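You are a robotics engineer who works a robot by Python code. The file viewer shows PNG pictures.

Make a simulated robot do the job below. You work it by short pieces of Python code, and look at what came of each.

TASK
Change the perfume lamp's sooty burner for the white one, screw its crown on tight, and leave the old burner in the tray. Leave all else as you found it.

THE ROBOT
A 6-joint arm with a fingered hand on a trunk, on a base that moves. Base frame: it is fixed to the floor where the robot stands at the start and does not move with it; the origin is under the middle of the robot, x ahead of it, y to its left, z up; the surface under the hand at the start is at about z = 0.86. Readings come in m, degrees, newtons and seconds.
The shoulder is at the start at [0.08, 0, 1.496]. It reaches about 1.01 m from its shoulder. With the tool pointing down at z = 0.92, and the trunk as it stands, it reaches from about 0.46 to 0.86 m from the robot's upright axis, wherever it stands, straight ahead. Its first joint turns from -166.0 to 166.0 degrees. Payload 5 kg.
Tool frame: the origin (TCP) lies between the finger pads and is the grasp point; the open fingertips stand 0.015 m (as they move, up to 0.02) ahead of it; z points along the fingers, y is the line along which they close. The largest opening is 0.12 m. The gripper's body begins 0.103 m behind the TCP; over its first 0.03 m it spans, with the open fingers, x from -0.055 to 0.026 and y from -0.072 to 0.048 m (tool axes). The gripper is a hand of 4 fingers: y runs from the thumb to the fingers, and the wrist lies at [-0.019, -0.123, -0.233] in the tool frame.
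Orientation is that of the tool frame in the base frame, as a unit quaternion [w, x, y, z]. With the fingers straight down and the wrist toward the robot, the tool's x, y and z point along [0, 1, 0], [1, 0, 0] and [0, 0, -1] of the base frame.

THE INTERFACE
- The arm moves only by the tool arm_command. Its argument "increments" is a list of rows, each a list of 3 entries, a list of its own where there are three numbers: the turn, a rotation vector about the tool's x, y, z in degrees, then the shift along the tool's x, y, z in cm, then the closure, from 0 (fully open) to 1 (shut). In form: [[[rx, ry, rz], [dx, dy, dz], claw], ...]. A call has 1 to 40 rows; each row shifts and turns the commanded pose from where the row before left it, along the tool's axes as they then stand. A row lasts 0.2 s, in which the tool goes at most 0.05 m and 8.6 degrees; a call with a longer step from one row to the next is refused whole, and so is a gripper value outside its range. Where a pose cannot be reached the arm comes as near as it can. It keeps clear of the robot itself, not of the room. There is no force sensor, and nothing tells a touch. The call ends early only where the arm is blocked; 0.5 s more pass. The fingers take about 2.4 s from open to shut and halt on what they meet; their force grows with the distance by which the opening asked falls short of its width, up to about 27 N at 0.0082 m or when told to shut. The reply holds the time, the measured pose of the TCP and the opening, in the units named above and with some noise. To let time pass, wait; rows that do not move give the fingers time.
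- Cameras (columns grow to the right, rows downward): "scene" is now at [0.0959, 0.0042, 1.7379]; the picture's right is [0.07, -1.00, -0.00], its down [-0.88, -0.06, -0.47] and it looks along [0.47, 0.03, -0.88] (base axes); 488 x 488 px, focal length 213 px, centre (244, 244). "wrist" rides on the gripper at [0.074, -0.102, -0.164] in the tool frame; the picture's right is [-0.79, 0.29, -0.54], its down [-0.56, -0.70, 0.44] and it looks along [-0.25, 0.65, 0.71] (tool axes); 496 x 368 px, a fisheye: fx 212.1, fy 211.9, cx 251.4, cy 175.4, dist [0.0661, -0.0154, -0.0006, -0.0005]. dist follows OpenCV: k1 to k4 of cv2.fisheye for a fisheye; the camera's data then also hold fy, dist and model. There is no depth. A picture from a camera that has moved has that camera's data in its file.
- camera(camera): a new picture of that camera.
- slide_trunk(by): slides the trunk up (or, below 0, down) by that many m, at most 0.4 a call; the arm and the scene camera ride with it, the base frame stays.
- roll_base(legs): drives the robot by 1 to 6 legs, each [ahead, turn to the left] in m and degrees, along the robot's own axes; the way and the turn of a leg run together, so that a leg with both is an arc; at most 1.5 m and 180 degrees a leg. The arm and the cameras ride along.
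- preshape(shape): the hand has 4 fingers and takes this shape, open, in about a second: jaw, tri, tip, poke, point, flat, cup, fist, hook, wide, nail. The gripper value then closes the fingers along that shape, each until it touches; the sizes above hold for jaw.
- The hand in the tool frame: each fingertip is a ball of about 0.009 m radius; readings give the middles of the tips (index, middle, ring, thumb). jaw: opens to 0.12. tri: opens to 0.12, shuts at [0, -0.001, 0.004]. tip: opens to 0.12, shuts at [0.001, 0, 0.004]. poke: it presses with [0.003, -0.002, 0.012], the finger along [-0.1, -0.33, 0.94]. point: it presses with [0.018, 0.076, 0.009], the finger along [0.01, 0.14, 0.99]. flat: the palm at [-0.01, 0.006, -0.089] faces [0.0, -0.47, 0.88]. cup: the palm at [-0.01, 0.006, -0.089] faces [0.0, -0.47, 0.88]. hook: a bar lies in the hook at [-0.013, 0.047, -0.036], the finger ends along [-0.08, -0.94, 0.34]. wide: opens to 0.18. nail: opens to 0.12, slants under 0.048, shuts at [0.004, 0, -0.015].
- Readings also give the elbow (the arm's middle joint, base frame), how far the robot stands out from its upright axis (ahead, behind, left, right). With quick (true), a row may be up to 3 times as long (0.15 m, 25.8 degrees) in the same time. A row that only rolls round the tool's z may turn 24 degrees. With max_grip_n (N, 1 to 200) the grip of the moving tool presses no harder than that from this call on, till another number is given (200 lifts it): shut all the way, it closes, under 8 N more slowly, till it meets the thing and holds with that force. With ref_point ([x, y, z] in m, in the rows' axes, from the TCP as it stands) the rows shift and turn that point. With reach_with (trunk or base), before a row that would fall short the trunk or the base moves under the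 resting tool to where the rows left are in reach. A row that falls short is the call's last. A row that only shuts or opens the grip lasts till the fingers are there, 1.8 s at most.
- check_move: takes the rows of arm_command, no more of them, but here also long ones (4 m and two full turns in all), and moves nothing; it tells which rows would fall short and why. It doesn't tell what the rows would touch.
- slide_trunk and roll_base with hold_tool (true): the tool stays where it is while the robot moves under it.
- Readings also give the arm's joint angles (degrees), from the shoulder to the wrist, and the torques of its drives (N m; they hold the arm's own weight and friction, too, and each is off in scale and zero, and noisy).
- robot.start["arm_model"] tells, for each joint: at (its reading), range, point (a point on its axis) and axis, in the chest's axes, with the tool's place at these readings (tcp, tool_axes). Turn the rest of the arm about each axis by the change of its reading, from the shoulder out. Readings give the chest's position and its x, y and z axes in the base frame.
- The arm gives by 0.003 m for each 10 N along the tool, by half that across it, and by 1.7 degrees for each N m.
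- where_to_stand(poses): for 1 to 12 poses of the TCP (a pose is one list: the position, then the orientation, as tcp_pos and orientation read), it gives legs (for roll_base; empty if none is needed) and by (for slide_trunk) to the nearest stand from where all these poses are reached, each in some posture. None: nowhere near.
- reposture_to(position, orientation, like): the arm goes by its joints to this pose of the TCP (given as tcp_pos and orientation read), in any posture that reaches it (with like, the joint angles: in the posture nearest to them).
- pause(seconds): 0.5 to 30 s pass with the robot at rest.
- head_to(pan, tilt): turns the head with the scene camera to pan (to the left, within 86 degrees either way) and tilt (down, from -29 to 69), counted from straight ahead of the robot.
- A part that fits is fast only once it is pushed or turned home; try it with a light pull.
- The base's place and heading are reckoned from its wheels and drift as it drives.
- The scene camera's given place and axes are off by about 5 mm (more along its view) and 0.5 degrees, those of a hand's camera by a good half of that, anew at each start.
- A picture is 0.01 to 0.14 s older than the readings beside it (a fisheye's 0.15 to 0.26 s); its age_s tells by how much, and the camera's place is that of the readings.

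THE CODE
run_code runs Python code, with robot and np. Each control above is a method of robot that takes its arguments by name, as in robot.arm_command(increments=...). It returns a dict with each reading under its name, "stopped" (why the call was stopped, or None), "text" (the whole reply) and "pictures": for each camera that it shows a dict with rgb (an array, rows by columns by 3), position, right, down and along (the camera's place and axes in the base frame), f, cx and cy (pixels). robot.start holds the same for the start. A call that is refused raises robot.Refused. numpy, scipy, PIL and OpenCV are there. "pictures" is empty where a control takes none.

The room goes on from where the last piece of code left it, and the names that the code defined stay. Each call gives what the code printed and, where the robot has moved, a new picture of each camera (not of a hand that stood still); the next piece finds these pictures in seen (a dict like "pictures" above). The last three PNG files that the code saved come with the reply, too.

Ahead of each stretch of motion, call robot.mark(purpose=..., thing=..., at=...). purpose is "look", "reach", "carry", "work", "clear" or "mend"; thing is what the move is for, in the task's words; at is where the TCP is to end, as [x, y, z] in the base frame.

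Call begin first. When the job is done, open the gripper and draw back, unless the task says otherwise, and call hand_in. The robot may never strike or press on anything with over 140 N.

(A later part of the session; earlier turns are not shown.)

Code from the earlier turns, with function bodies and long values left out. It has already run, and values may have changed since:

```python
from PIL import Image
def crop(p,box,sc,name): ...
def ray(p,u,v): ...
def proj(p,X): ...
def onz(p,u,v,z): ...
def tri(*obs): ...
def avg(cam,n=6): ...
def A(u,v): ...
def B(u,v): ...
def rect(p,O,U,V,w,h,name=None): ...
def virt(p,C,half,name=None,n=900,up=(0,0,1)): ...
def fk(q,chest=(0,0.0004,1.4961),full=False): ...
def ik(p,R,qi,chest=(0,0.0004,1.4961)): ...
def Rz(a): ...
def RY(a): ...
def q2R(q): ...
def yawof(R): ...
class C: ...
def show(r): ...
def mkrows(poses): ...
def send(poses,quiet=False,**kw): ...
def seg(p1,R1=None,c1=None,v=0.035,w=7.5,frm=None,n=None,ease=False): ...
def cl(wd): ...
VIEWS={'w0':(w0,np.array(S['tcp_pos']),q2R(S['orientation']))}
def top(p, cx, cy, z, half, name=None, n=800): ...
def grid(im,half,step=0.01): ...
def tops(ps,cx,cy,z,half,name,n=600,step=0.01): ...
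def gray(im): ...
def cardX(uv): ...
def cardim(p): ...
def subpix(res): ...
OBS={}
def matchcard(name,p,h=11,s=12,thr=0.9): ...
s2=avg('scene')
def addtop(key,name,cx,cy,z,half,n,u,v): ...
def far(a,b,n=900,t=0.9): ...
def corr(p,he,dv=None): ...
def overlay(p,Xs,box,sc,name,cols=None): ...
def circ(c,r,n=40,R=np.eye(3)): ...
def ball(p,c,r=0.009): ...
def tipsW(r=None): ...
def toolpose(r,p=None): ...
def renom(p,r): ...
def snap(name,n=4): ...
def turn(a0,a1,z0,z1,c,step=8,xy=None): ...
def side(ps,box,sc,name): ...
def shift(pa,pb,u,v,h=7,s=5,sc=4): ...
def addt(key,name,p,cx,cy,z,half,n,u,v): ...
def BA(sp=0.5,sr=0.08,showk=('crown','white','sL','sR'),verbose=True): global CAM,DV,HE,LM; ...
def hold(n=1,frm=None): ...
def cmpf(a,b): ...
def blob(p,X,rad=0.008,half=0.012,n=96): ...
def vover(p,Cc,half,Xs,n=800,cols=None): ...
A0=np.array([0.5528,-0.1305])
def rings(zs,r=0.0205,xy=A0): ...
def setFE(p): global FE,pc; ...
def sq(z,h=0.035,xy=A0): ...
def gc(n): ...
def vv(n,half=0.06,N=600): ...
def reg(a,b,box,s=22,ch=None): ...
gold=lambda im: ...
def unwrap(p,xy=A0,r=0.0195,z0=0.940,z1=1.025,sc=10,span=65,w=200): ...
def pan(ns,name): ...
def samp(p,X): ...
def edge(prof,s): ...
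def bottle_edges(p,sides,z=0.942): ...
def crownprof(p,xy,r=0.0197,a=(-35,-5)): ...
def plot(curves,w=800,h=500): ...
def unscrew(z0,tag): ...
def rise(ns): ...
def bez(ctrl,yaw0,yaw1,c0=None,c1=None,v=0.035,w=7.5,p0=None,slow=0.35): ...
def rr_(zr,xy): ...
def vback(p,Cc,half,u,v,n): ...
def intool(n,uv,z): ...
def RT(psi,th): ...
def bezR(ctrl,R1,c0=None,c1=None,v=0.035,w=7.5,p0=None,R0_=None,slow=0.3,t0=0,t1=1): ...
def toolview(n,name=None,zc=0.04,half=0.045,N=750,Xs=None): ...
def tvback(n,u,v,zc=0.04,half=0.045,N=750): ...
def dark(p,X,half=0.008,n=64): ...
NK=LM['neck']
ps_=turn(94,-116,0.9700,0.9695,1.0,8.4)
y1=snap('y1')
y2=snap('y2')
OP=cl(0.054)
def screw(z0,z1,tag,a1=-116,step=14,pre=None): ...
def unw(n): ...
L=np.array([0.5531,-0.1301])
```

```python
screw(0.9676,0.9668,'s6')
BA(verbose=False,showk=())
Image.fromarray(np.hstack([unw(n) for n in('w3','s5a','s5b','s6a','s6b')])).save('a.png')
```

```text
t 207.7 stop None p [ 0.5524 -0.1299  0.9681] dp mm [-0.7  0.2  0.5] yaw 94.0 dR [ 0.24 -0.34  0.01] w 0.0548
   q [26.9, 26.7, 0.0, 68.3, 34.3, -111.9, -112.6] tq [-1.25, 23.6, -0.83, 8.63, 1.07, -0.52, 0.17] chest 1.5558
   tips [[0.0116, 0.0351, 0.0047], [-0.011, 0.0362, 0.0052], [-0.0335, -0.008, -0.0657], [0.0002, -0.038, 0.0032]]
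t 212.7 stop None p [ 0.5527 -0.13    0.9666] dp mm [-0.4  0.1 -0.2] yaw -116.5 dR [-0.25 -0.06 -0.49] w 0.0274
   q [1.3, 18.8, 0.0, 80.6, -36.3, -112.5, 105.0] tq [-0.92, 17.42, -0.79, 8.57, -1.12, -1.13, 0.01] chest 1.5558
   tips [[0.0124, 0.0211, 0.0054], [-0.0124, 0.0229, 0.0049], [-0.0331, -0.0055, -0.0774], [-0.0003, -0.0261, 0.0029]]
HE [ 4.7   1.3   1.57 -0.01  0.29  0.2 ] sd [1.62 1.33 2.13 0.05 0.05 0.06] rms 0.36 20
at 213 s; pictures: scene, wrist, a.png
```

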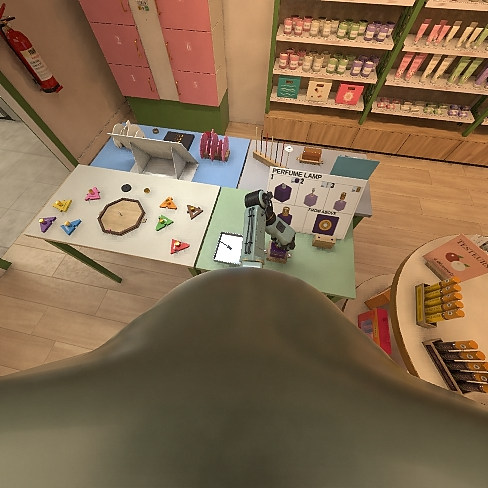

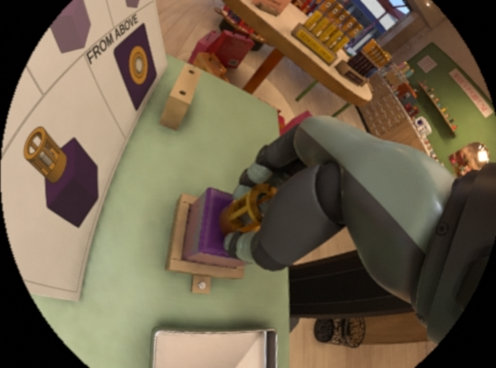

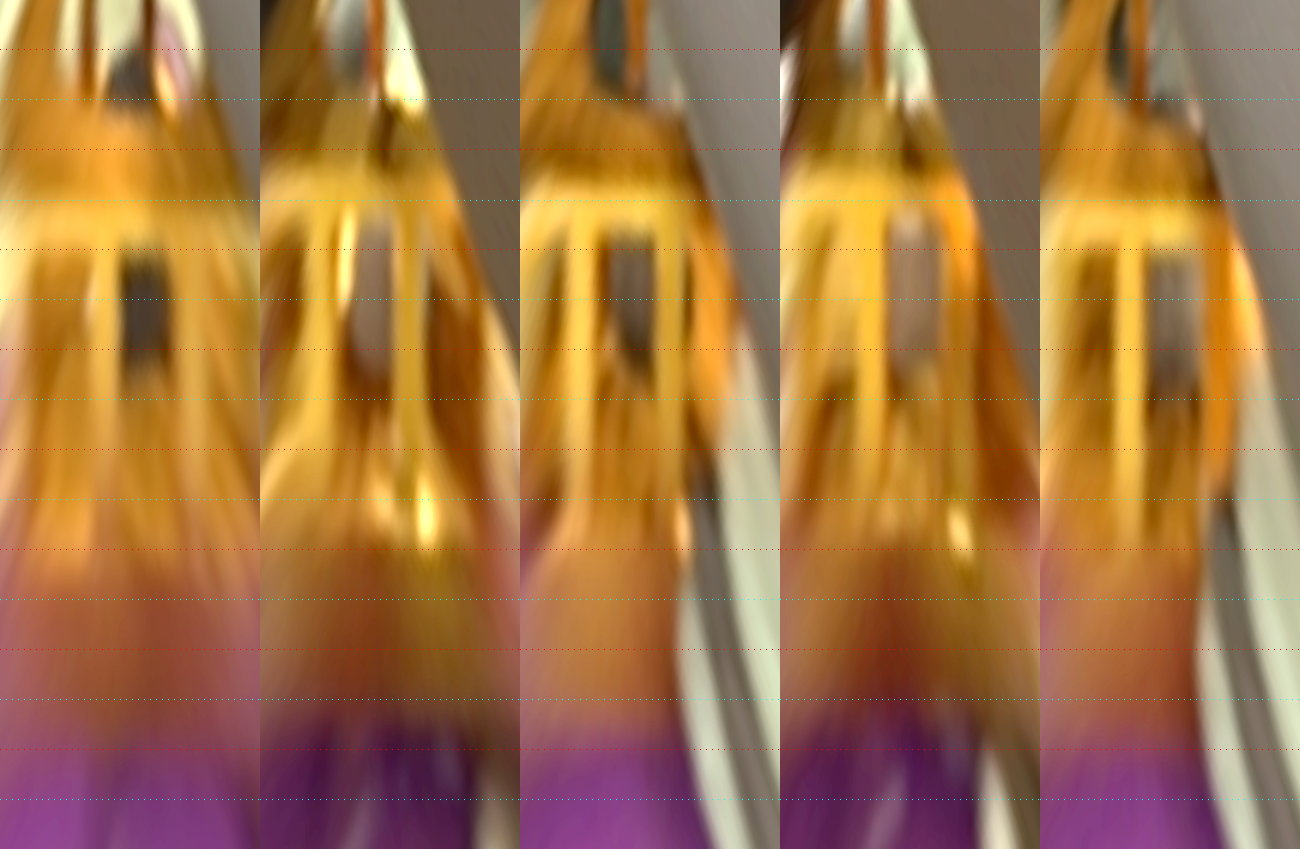

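```python
def back(z0):
    ps_=[(np.array([*L,z0]),C.R,1.0)]*(0 if abs(C.p[2]-z0)<1e-6 else 1)+[(np.array([*L,z0]),C.R,OP)]
    ps_+=turn(round(yawof(C.R)),94,z0,z0,OP,21);return send(ps_+hold(1,ps_[-1]))
def tight(r): return abs(r['joint torques'][6]-0.08)>0.25 or yawof(q2R(r['orientation']))-yawof(C.R)>0.6
back(0.9668);snap('s7a')
ps_=[(C.p,C.R,1.0)]+turn(94,86,0.9668,0.9664,1.0,8)+turn(86,10,0.9664,0.9664,1.0,13)
r=send(ps_);ns=['s7a'];snap('s7_10');ns.append('s7_10')
for a0,a1 in((10,-32),(-32,-74),(-74,-116)):
    if tight(r): break
    r=send(turn(a0,a1,0.9664,0.9662,1.0,8.4));snap('s7_%d'%a1);ns.append('s7_%d'%a1)
Image.fromarray(np.hstack([unw(n) for n in ns])).save('a.png')
Image.fromarray(np.hstack([overlay(VIEWS[n][0],[],(200,170,275,260),4,None) for n in ns])).save('b.png')
```

```text
t 217.5 stop None p [ 0.5544 -0.1307  0.9662] dp mm [ 1.3 -0.6 -0.6] yaw 93.8 dR [ 0.    0.   -0.22] w 0.053
   q [26.7, 26.9, 0.0, 67.9, 33.9, -111.8, -112.4] tq [-1.62, 23.36, -0.94, 8.55, 1.08, -0.55, 0.13] chest 1.5558
   tips [[0.011, 0.0364, 0.0049], [-0.0114, 0.0358, 0.0053], [-0.0332, -0.0094, -0.0661], [0.0005, -0.0371, 0.0041]]
t 220.6 stop None p [ 0.5532 -0.1309  0.9659] dp mm [ 0.1 -0.8 -0.5] yaw 9.8 dR [ 0.18 -0.15 -0.18] w 0.0295
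   q [25.9, 2.4, 0.0, 102.3, 21.6, -74.3, -35.9] tq [-1.35, 15.42, -0.87, 11.4, 1.32, 1.55, 0.13] chest 1.5558
   tips [[0.0115, 0.0243, 0.0055], [-0.0112, 0.0233, 0.0054], [-0.0327, -0.0046, -0.0783], [0.0, -0.0254, 0.0034]]
t 222.0 stop None p [ 0.5533 -0.1304  0.9658] dp mm [ 0.2 -0.3 -0.4] yaw -32.5 dR [-0.09 -0.31 -0.51] w 0.0289
   q [12.7, -1.4, 0.0, 106.4, -12.6, -69.9, 20.4] tq [-1.35, 16.72, -0.95, 11.97, -0.33, 2.39, 0.24] chest 1.5558
   tips [[0.0123, 0.0235, 0.0041], [-0.0112, 0.0233, 0.0054], [-0.0327, -0.0046, -0.0783], [-0.0011, -0.0262, 0.0029]]
t 223.3 stop None p [ 0.5531 -0.1315  0.9661] dp mm [ 0.  -1.4 -0.1] yaw -74.3 dR [-0.03 -0.58 -0.26] w 0.0283
   q [2.4, 5.7, 0.0, 98.2, -34.9, -90.2, 67.6] tq [-1.43, 19.02, -0.91, 11.19, -1.21, 1.36, 0.22] chest 1.5555
   tips [[0.0123, 0.0235, 0.0041], [-0.0112, 0.0233, 0.0054], [-0.0327, -0.0046, -0.0783], [-0.0005, -0.0251, 0.0029]]
t 224.6 stop None p [ 0.5531 -0.1309  0.9655] dp mm [ 0.  -0.8 -0.7] yaw -116.1 dR [-0.27 -0.17 -0.13] w 0.0282
   q [1.2, 18.7, 0.0, 80.6, -36.4, -112.0, 104.8] tq [-0.16, 22.95, -0.96, 10.05, -1.64, 0.34, 0.41] chest 1.5555
   tips [[0.0108, 0.0226, 0.003], [-0.012, 0.023, 0.0052], [-0.0327, -0.0046, -0.0783], [-0.002, -0.0269, 0.0035]]
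at 225 s; pictures: scene, wrist, a.png, b.png
```

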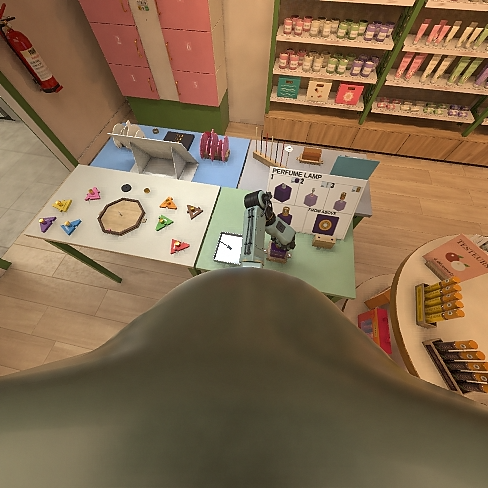

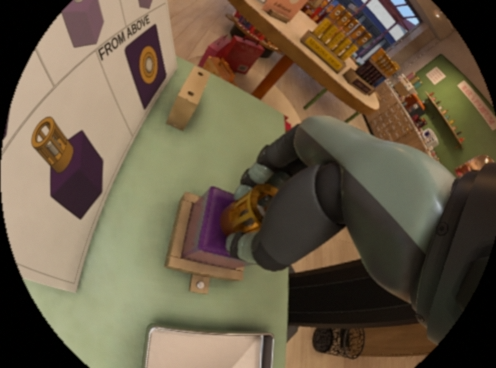

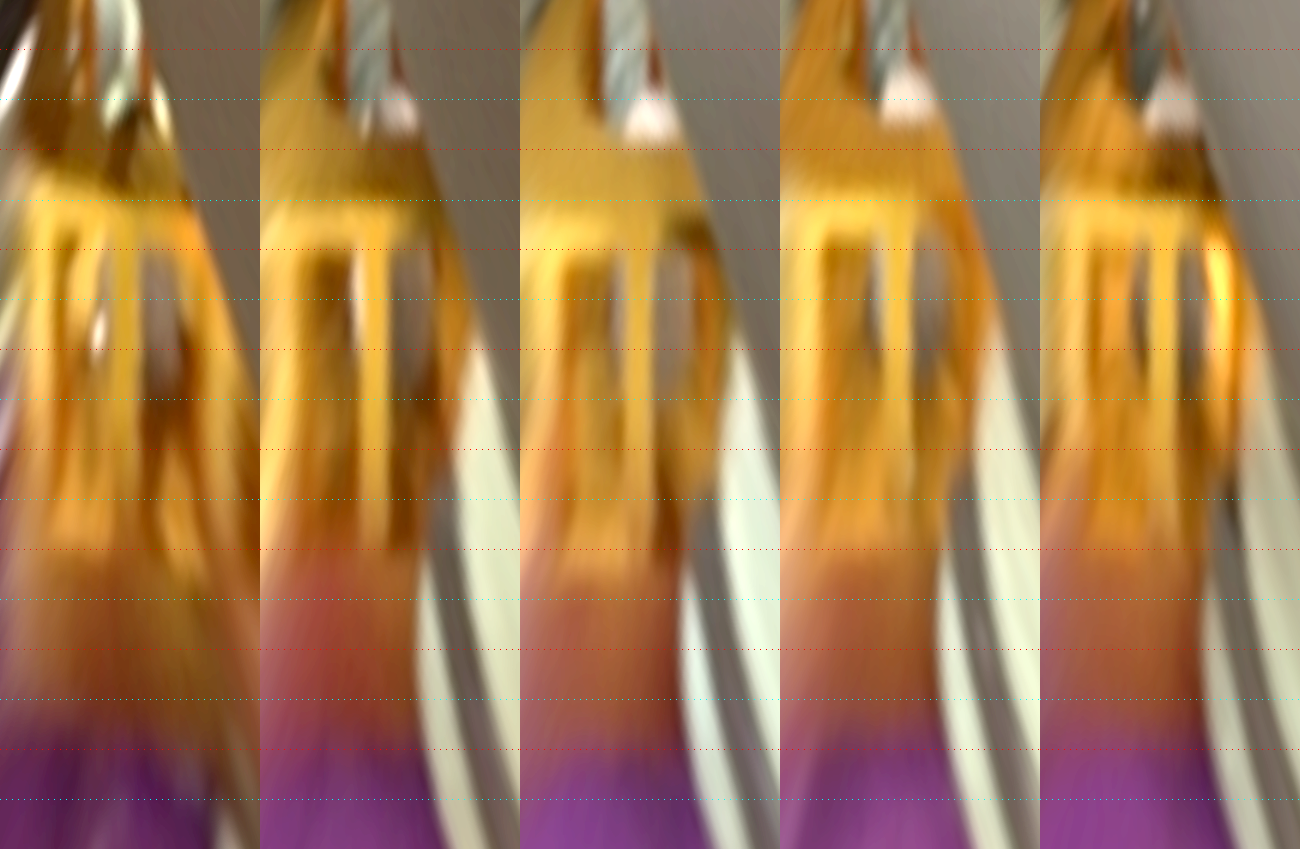

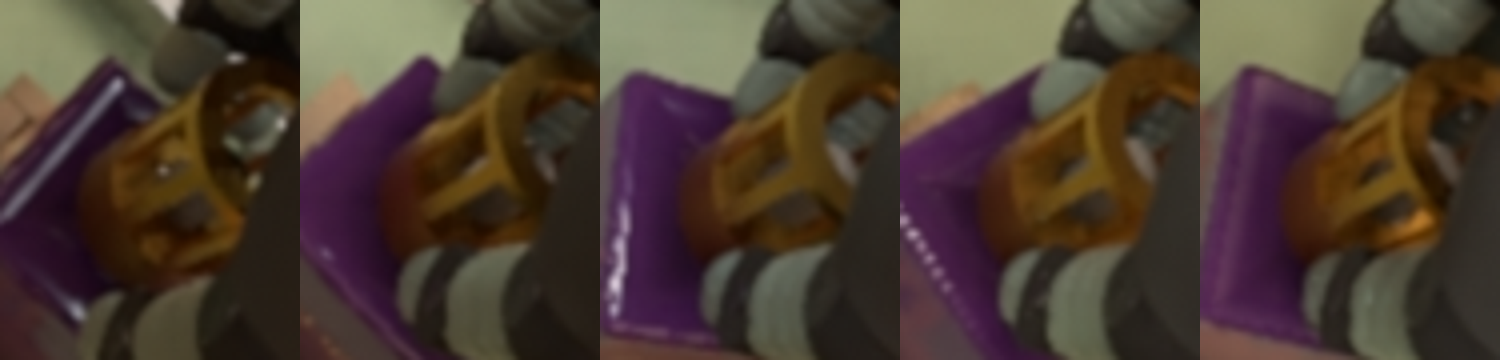

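```python
r=send([(np.array([*L,0.9658]),C.R,1.0),(np.array([*L,0.9658]),C.R,OP)])
snap('s8o');matchcard('s8o',VIEWS['s8o'][0],thr=0.85,s=16);OBS['sL']['s8o']=blob(corr(VIEWS['s8o'][0],HE),LM['sL']);BA(verbose=False,showk=())
rise(['w3','h9','k9b','y1','s5b','s6b','s8o'])
Image.fromarray(np.hstack([vover(gc(n),[*A0,0.965],0.06,rings([1.005,0.968,0.950],0.0197,NK[:2])+[sq(0.94,xy=NK[:2])],n=750) for n in('w3','s8o')])).save('a.png')
```

```text
t 226.2 stop None p [ 0.5539 -0.1315  0.9672] dp mm [ 0.8 -1.4  1.4] yaw -116.1 dR [-0.16 -0.2  -0.13] w 0.0538
   q [1.3, 18.9, 0.0, 80.4, -36.3, -112.1, 104.8] tq [-1.16, 19.69, -1.12, 9.16, -0.99, -0.26, 0.05] chest 1.556
   tips [[0.0111, 0.0353, 0.0055], [-0.0134, 0.0357, 0.0047], [-0.0336, -0.0079, -0.0661], [-0.0001, -0.0364, 0.0041]]
HE [ 4.68  1.3   1.56 -0.01  0.29  0.2 ] sd [1.62 1.33 2.13 0.05 0.05 0.06] rms 0.36 20
w3 {'px': 0.0, 'py': 0.0, 'my': 0.0} skirt bottom 951.88 ring low 999.75 ring top 1014.0
h9 {'px': 0.2, 'py': 0.18, 'my': -0.23} skirt bottom 952.86 ring low 1002.25 ring top 1006.5
k9b {'px': 0.37, 'py': -0.25, 'my': 0.43} skirt bottom 955.62 ring low 1005.25 ring top 1010.0
y1 {'px': 0.56, 'py': 0.29, 'my': -0.47} skirt bottom 955.13 ring low 1004.5 ring top 1009.75
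s5b {'px': 0.16, 'py': -0.35, 'my': 0.07} skirt bottom 952.35 ring low 1001.75 ring top 1006.25
s6b {'px': 0.29, 'py': -0.22, 'my': -0.1} skirt bottom 951.96 ring low 1000.25 ring top 1004.75
s8o {'px': -0.07, 'py': -0.65, 'my': 0.27} skirt bottom 951.14 ring low 999.75 ring top 1004.0
at 226 s; pictures: scene, wrist, b.png, a.png
```

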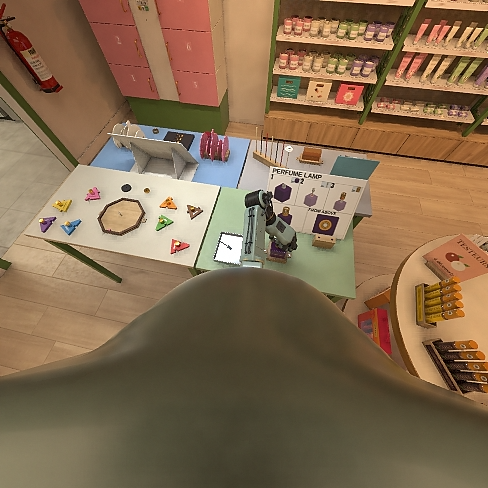

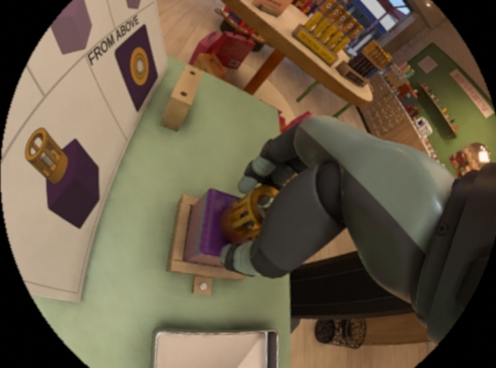

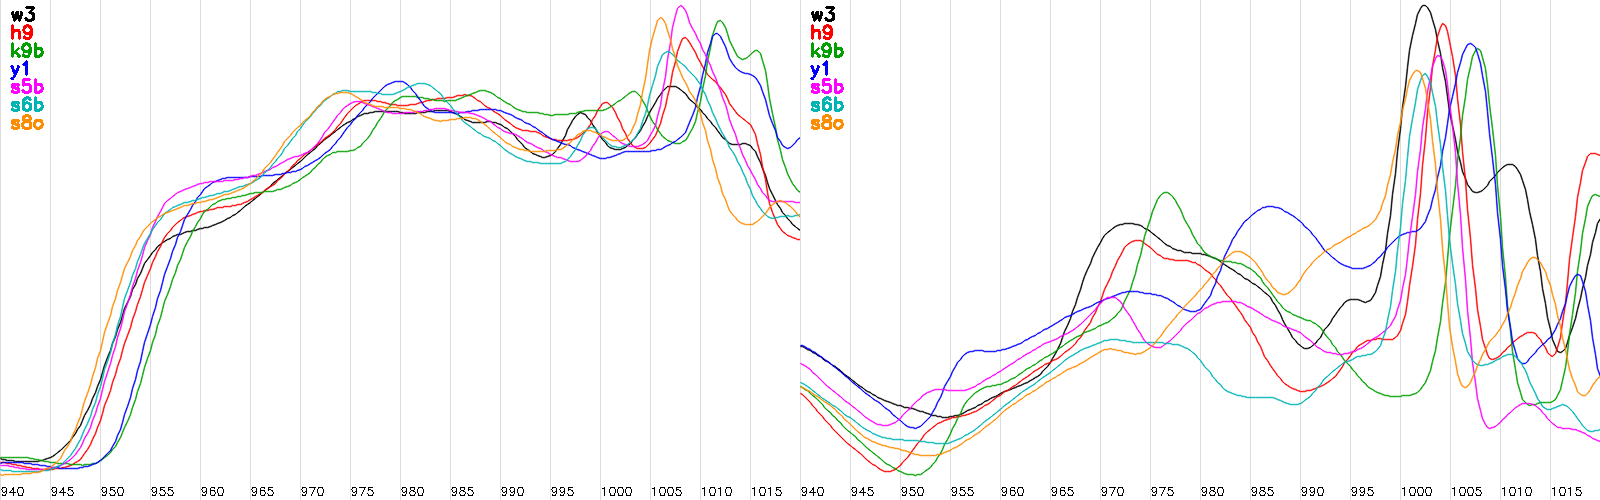

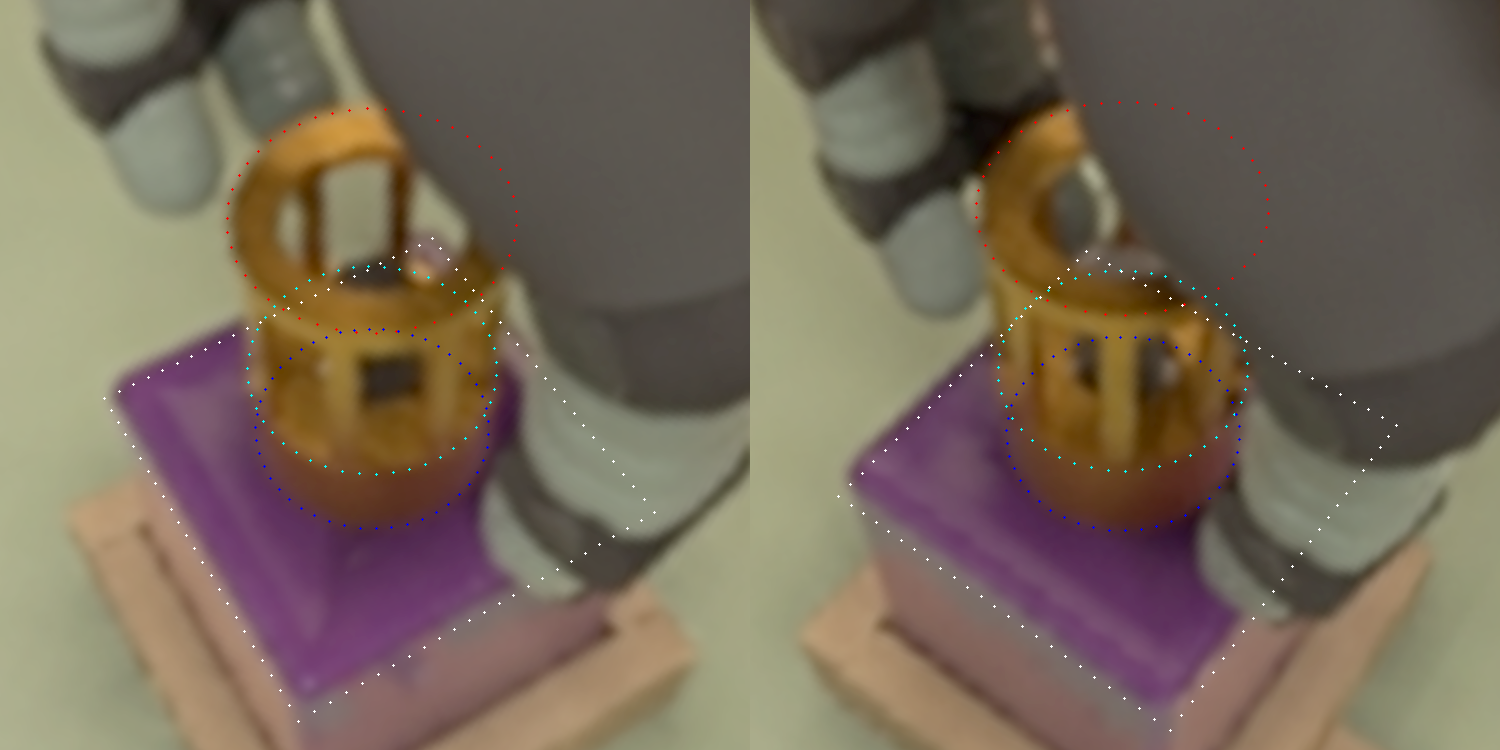

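```python
z0=0.9655
ps_=turn(-116,-26,0.9658,0.9658,OP,22.5)
ps_+=[(np.array([*L,z0]),RY(-26),OP),(np.array([*L,z0]),RY(-26),1.0)]
r=send(ps_);snap('f0')
ps_=turn(-26,-44,z0,z0-0.0005,1.0,6);r=send(ps_+hold(1,ps_[-1]));snap('f1')
Image.fromarray(np.hstack([unw(n) for n in('f0','f1')])).save('a.png')
Image.fromarray(np.hstack([overlay(VIEWS[n][0],[],(190,170,275,270),7,None) for n in('f0','f1')])).save('b.png')
```

```text
t 229.3 stop None p [ 0.5539 -0.1313  0.9674] dp mm [ 0.8 -1.2  1.9] yaw -26.4 dR [-0.06  0.1  -0.4 ] w 0.0334
   q [14.6, -1.4, 0.0, 106.6, -7.6, -69.1, 12.1] tq [-1.05, 13.21, -1.07, 11.44, -0.04, 1.71, 0.08] chest 1.556
   tips [[0.0106, 0.0238, 0.004], [-0.0119, 0.0234, 0.0038], [-0.0337, -0.007, -0.0688], [0.0001, -0.0272, 0.0031]]
t 230.5 stop None p [ 0.5536 -0.1299  0.9668] dp mm [0.5 0.2 1.8] yaw -43.9 dR [ 0.03 -0.36  0.05] w 0.029
   q [9.0, -0.2, 0.0, 105.3, -21.0, -74.1, 35.3] tq [1.03, 12.2, -0.95, 10.57, -1.36, 0.79, 0.15] chest 1.556
   tips [[0.012, 0.023, 0.0038], [-0.0113, 0.0227, 0.0051], [-0.0329, -0.0061, -0.0766], [-0.0027, -0.0273, 0.0029]]
at 231 s; pictures: scene, wrist, a.png, b.png
```

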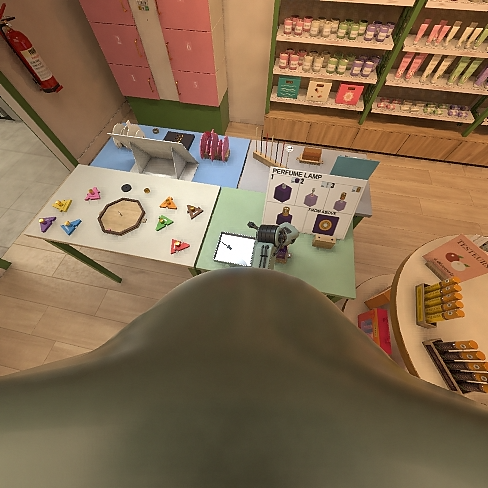

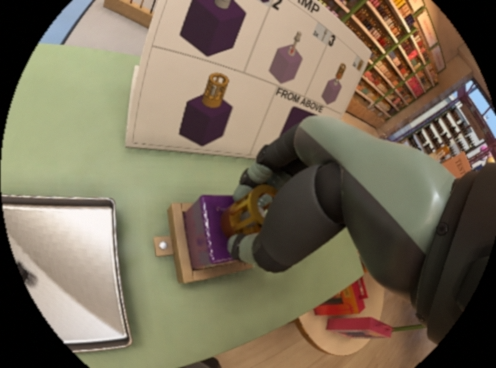

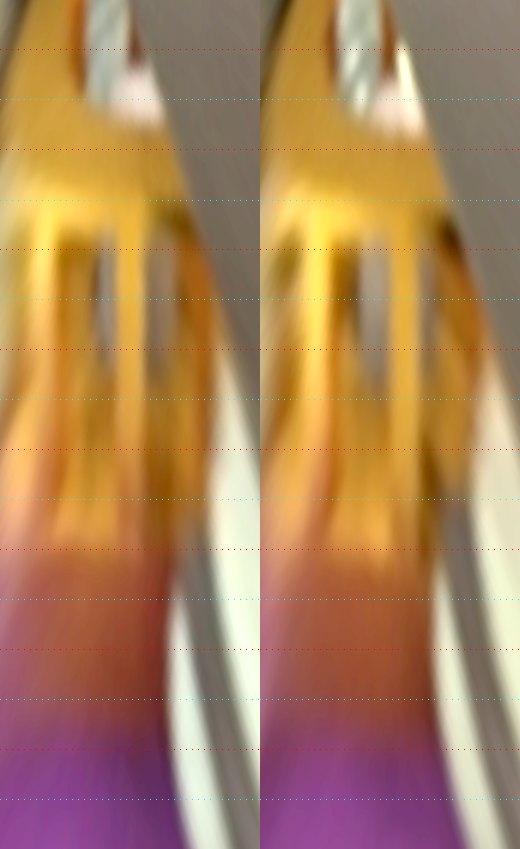

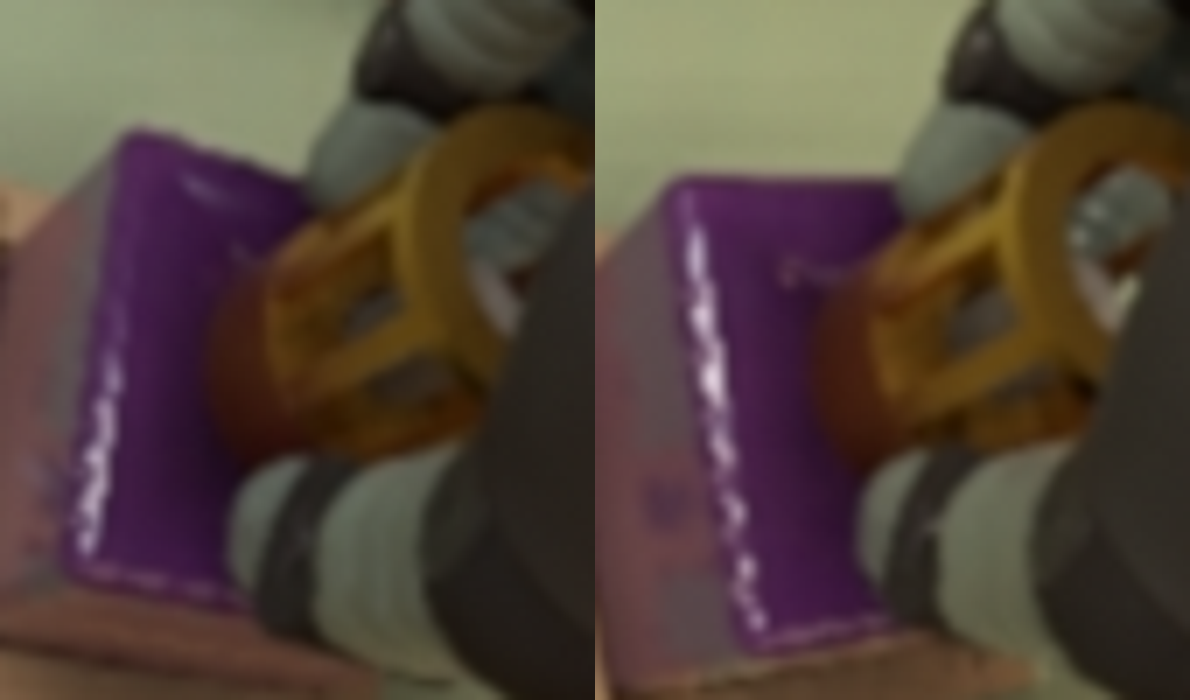

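```python
ps_=turn(-44,-62,C.p[2],C.p[2],1.0,6);r=send(ps_+hold(1,ps_[-1]));snap('f2')
Image.fromarray(np.hstack([unw(n) for n in('f0','f1','f2')])).save('a.png')
Image.fromarray(np.hstack([overlay(VIEWS[n][0],[],(190,170,275,270),6,None) for n in('f0','f1','f2')])).save('b.png')
```

```text
t 231.5 stop None p [ 0.5539 -0.1297  0.9667] dp mm [0.8 0.4 1.7] yaw -61.6 dR [-0.22 -0.06  0.35] w 0.0284
   q [4.3, 3.1, 0.0, 101.4, -30.9, -83.3, 55.1] tq [0.62, 12.29, -0.99, 8.89, -1.38, -0.3, 0.27] chest 1.5564
   tips [[0.012, 0.023, 0.0038], [-0.0128, 0.0239, 0.0055], [-0.0333, -0.005, -0.0786], [-0.0041, -0.0257, 0.003]]
at 232 s; pictures: scene, wrist, a.png, b.png
```

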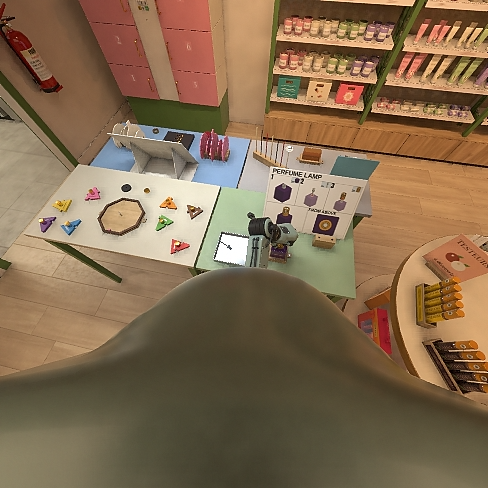

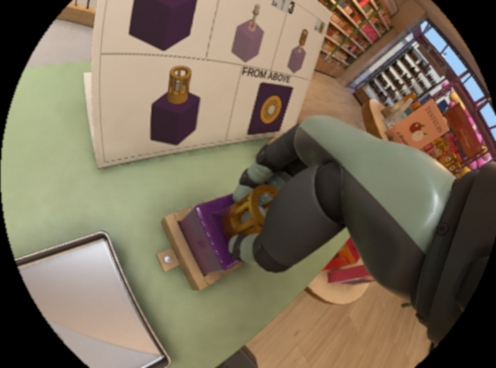

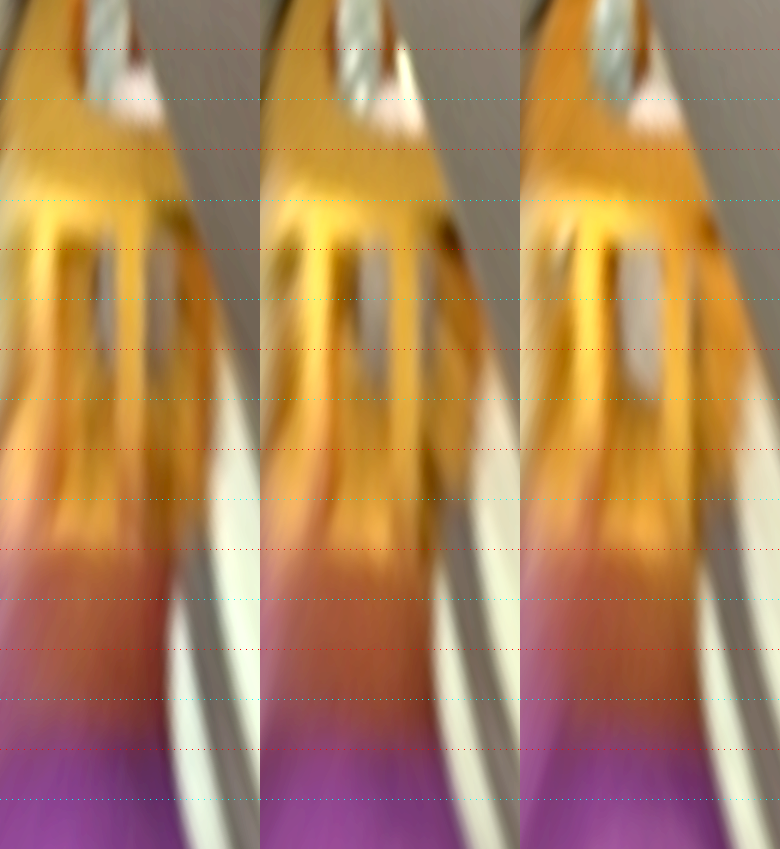

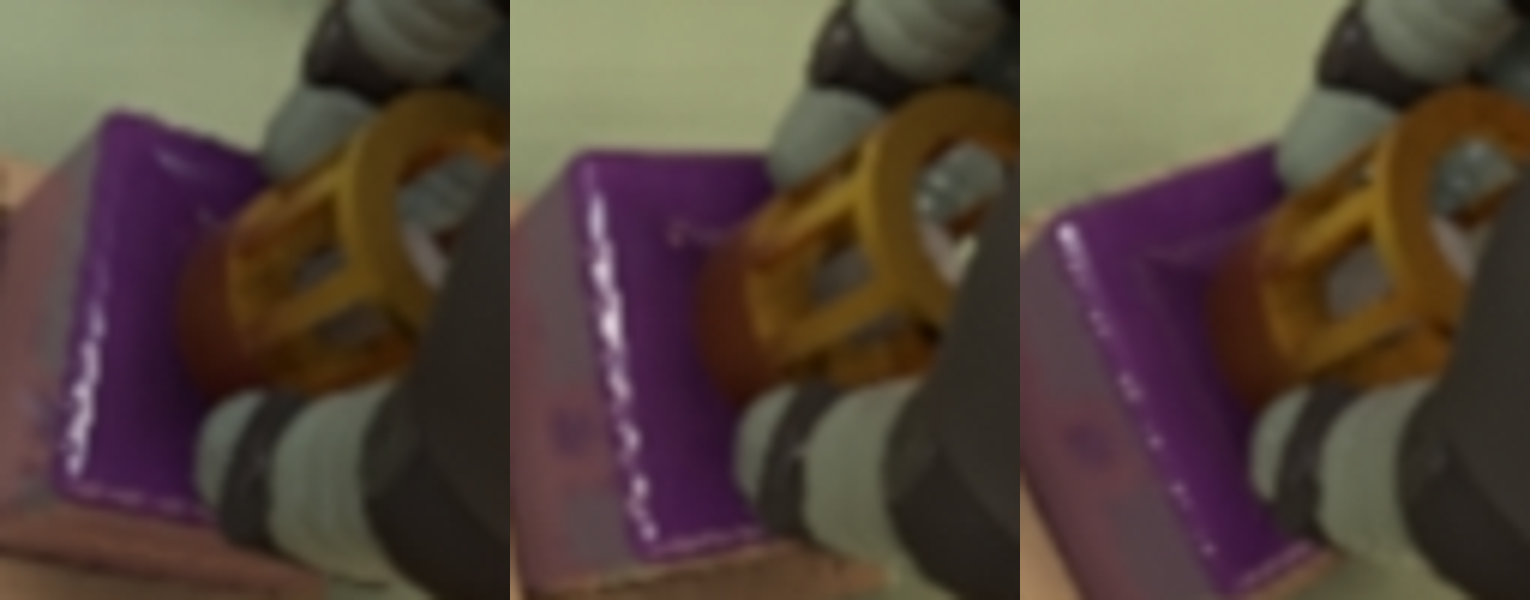

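```python
ps_=turn(-62,-80,C.p[2],C.p[2],1.0,6);r=send(ps_+hold(1,ps_[-1]));snap('f3')
Image.fromarray(np.hstack([unw(n) for n in('f0','f1','f2','f3')])).save('a.png')
Image.fromarray(np.hstack([overlay(VIEWS[n][0],[],(190,170,275,270),6,None) for n in('f1','f2','f3')])).save('b.png')
```

```text
t 232.5 stop None p [ 0.5552 -0.1305  0.9659] dp mm [ 2.1 -0.4  0.9] yaw -79.2 dR [-0.2  -0.36  0.78] w 0.0276
   q [1.6, 7.5, 0.0, 96.1, -36.3, -93.2, 72.3] tq [0.12, 13.11, -0.91, 9.16, -1.53, -1.11, 0.38] chest 1.5549
   tips [[0.0126, 0.0214, 0.004], [-0.0128, 0.0239, 0.0055], [-0.0333, -0.005, -0.0786], [-0.0028, -0.0256, 0.0025]]
at 233 s; pictures: scene, wrist, a.png, b.png
```

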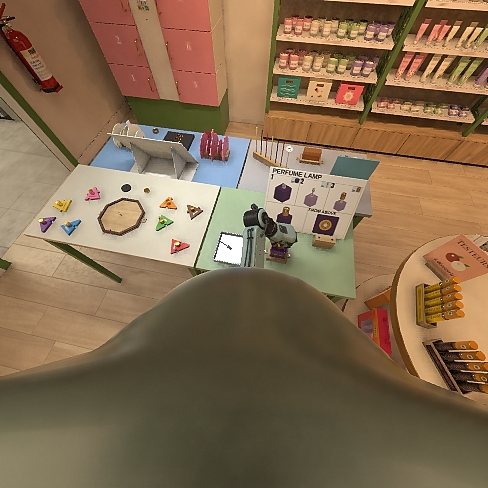

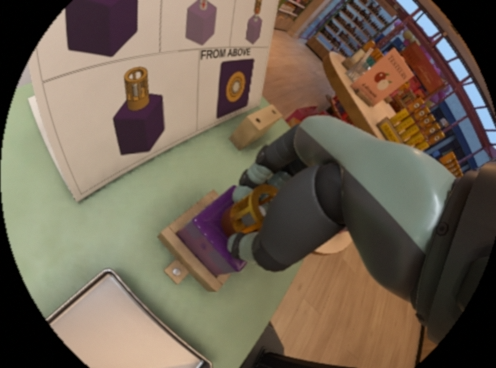

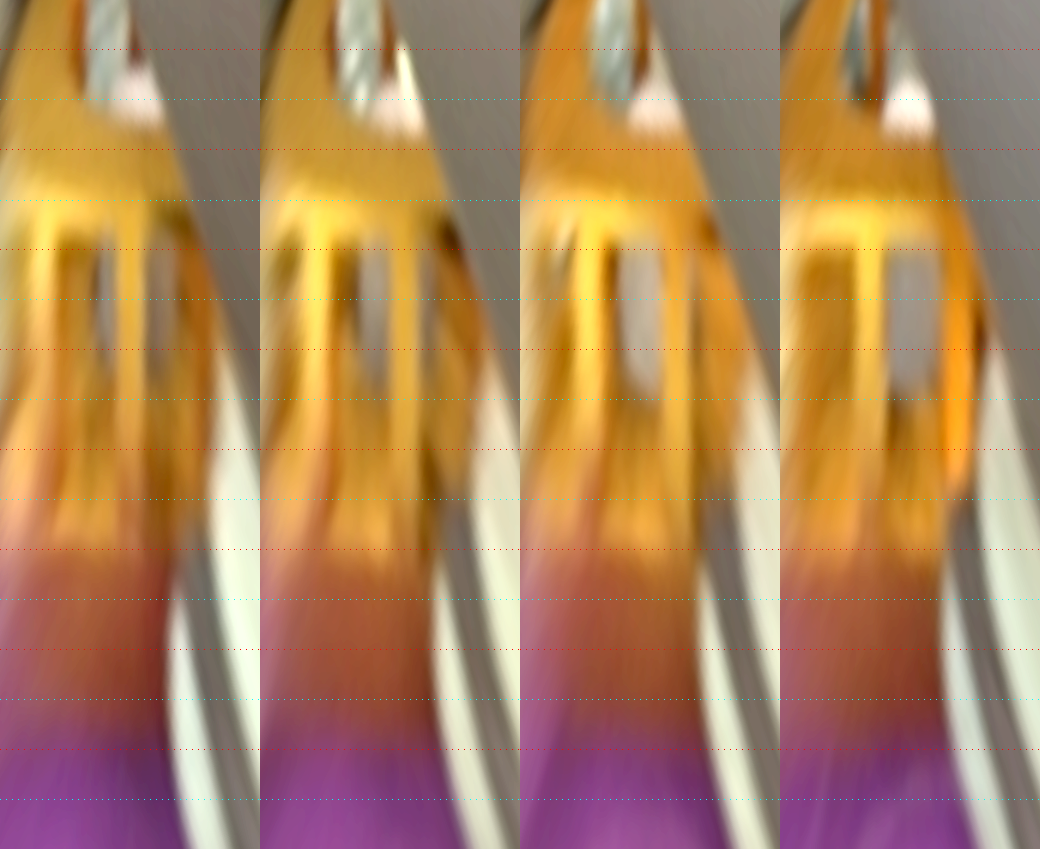

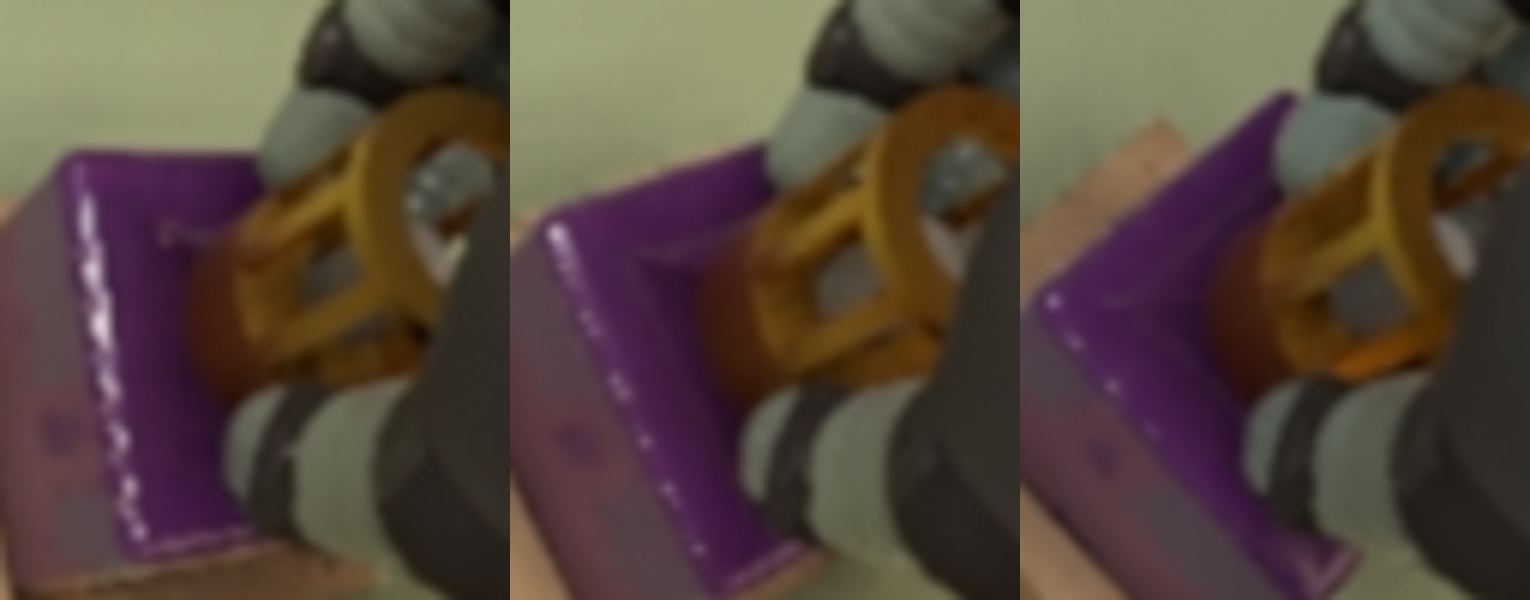

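```python
ps_=turn(-80,-98,C.p[2],C.p[2],1.0,6);r=send(ps_+hold(1,ps_[-1]));snap('f4')
Image.fromarray(np.hstack([unw(n) for n in('w3','f1','f2','f3','f4')])).save('a.png')
Image.fromarray(np.hstack([overlay(VIEWS[n][0],[],(190,170,275,270),6,None) for n in('f2','f3','f4')])).save('b.png')
```

```text
t 233.7 stop None p [ 0.5557 -0.1312  0.9662] dp mm [ 2.6 -1.1  1.2] yaw -96.8 dR [-0.26 -0.44  1.23] w 0.0277
   q [0.6, 12.8, 0.0, 89.0, -38.2, -102.7, 87.9] tq [1.05, 14.15, -1.06, 8.37, -1.5, -2.24, 0.56] chest 1.5549
   tips [[0.0126, 0.0214, 0.004], [-0.0109, 0.0233, 0.0051], [-0.0333, -0.005, -0.0786], [-0.0039, -0.0266, 0.0031]]
at 234 s; pictures: scene, wrist, a.png, b.png
```

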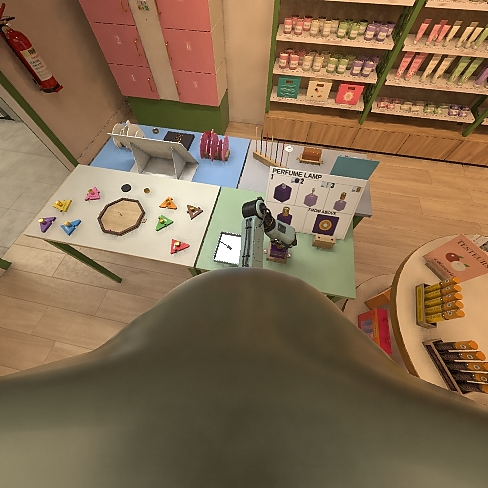

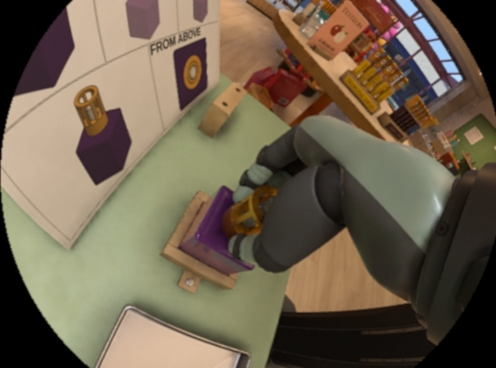

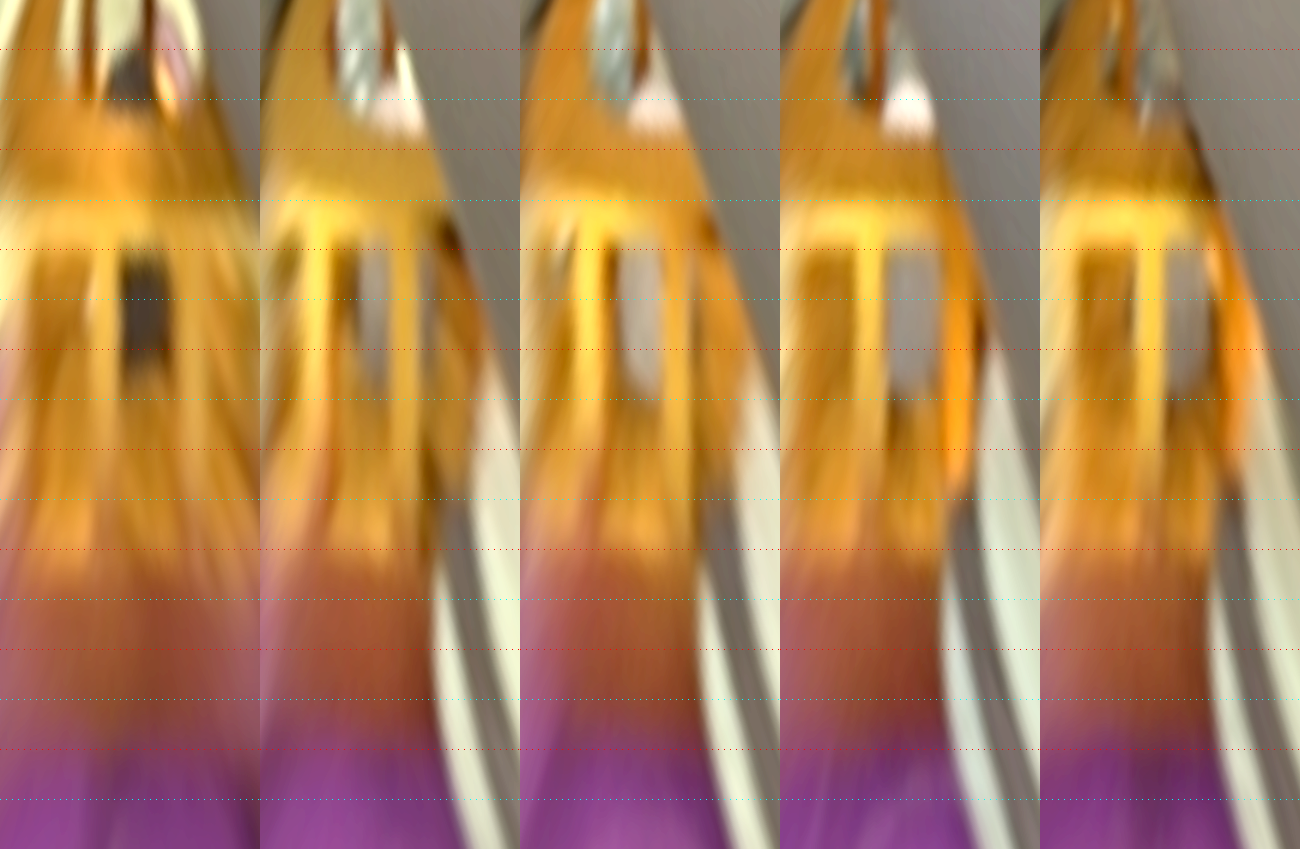

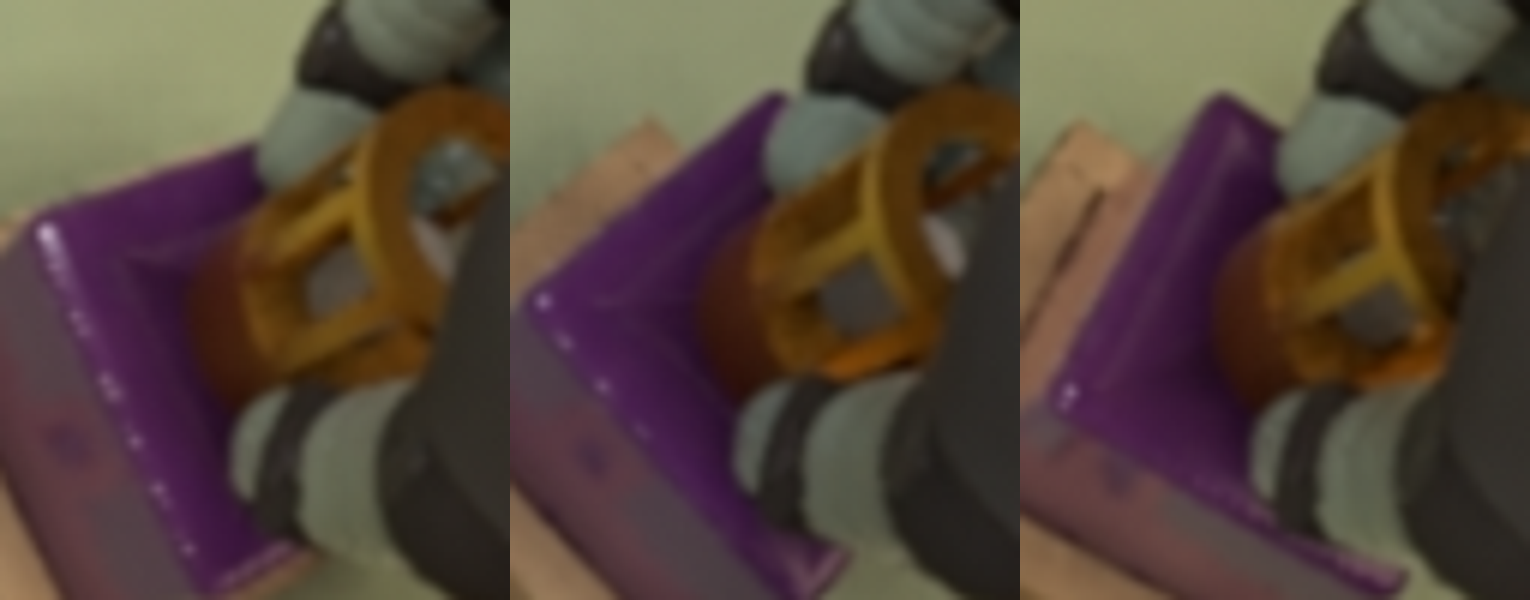

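```python
END=[0.49,-0.22,1.12]
robot.mark(purpose='clear',thing='crown',at=END)
ps_=[(C.p,C.R,cl(0.062))]
ps_+=seg([*L,1.03],RY(-85),frm=ps_[-1],v=0.017)
ps_+=bez([[*L,1.09],END],-85,-25,c0=cl(0.062),c1=0.0,p0=ps_[-1][0],v=0.03,slow=0.1)
tx=robot.check_move(increments=mkrows(ps_))['text'];print(tx)
if tx.startswith('every row'):
    r=send(ps_+hold(2,ps_[-1]))
    e0=snap('e0');print(matchcard('e0',e0,thr=0.85,s=16));OBS['sL']['e0']=blob(corr(e0,HE),LM['sL']);BA(verbose=False,showk=())
    Image.fromarray(np.hstack([vover(gc(n),[*A0,0.96],0.07,rings([1.005],0.0197,NK[:2])+[sq(0.94,xy=NK[:2])],n=750) for n in('w1','e0')])).save('a.png')
    crop(e0,(0,60,330,330),4,'b.png')
    s5=avg('scene')
    Image.fromarray(np.vstack([top(p,0.56,-0.10,0.88,0.33,n=1100)[280:820] for p in(s2,s5)])).save('c.png')
```

```text
every row is in reach
fingertips at the last pose, as now bent (base frame): [[0.514, -0.218, 1.116], [0.506, -0.24, 1.115], [0.471, -0.248, 1.198], [0.464, -0.213, 1.117]]
t 239.2 stop None p [ 0.4893 -0.2208  1.1199] dp mm [-0.7 -0.8 -0.1] yaw -25.2 dR [ 0.03 -0.25 -0.16] w 0.1182
   q [32.5, 3.8, 0.0, 128.6, 4.4, -95.3, -5.4] tq [-1.47, 13.59, -0.86, 9.09, 0.27, 1.54, 0.13] chest 1.5551
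   tips [[0.0119, 0.0686, 0.0041], [-0.0108, 0.0688, 0.0049], [-0.033, -0.0081, -0.0649], [-0.0001, -0.0695, 0.0021]]
55
HE [ 4.71  1.31  1.54 -0.    0.28  0.19] sd [1.62 1.33 2.13 0.05 0.05 0.06] rms 0.36 20
at 239 s; pictures: scene, wrist, a.png, b.png, c.png
```

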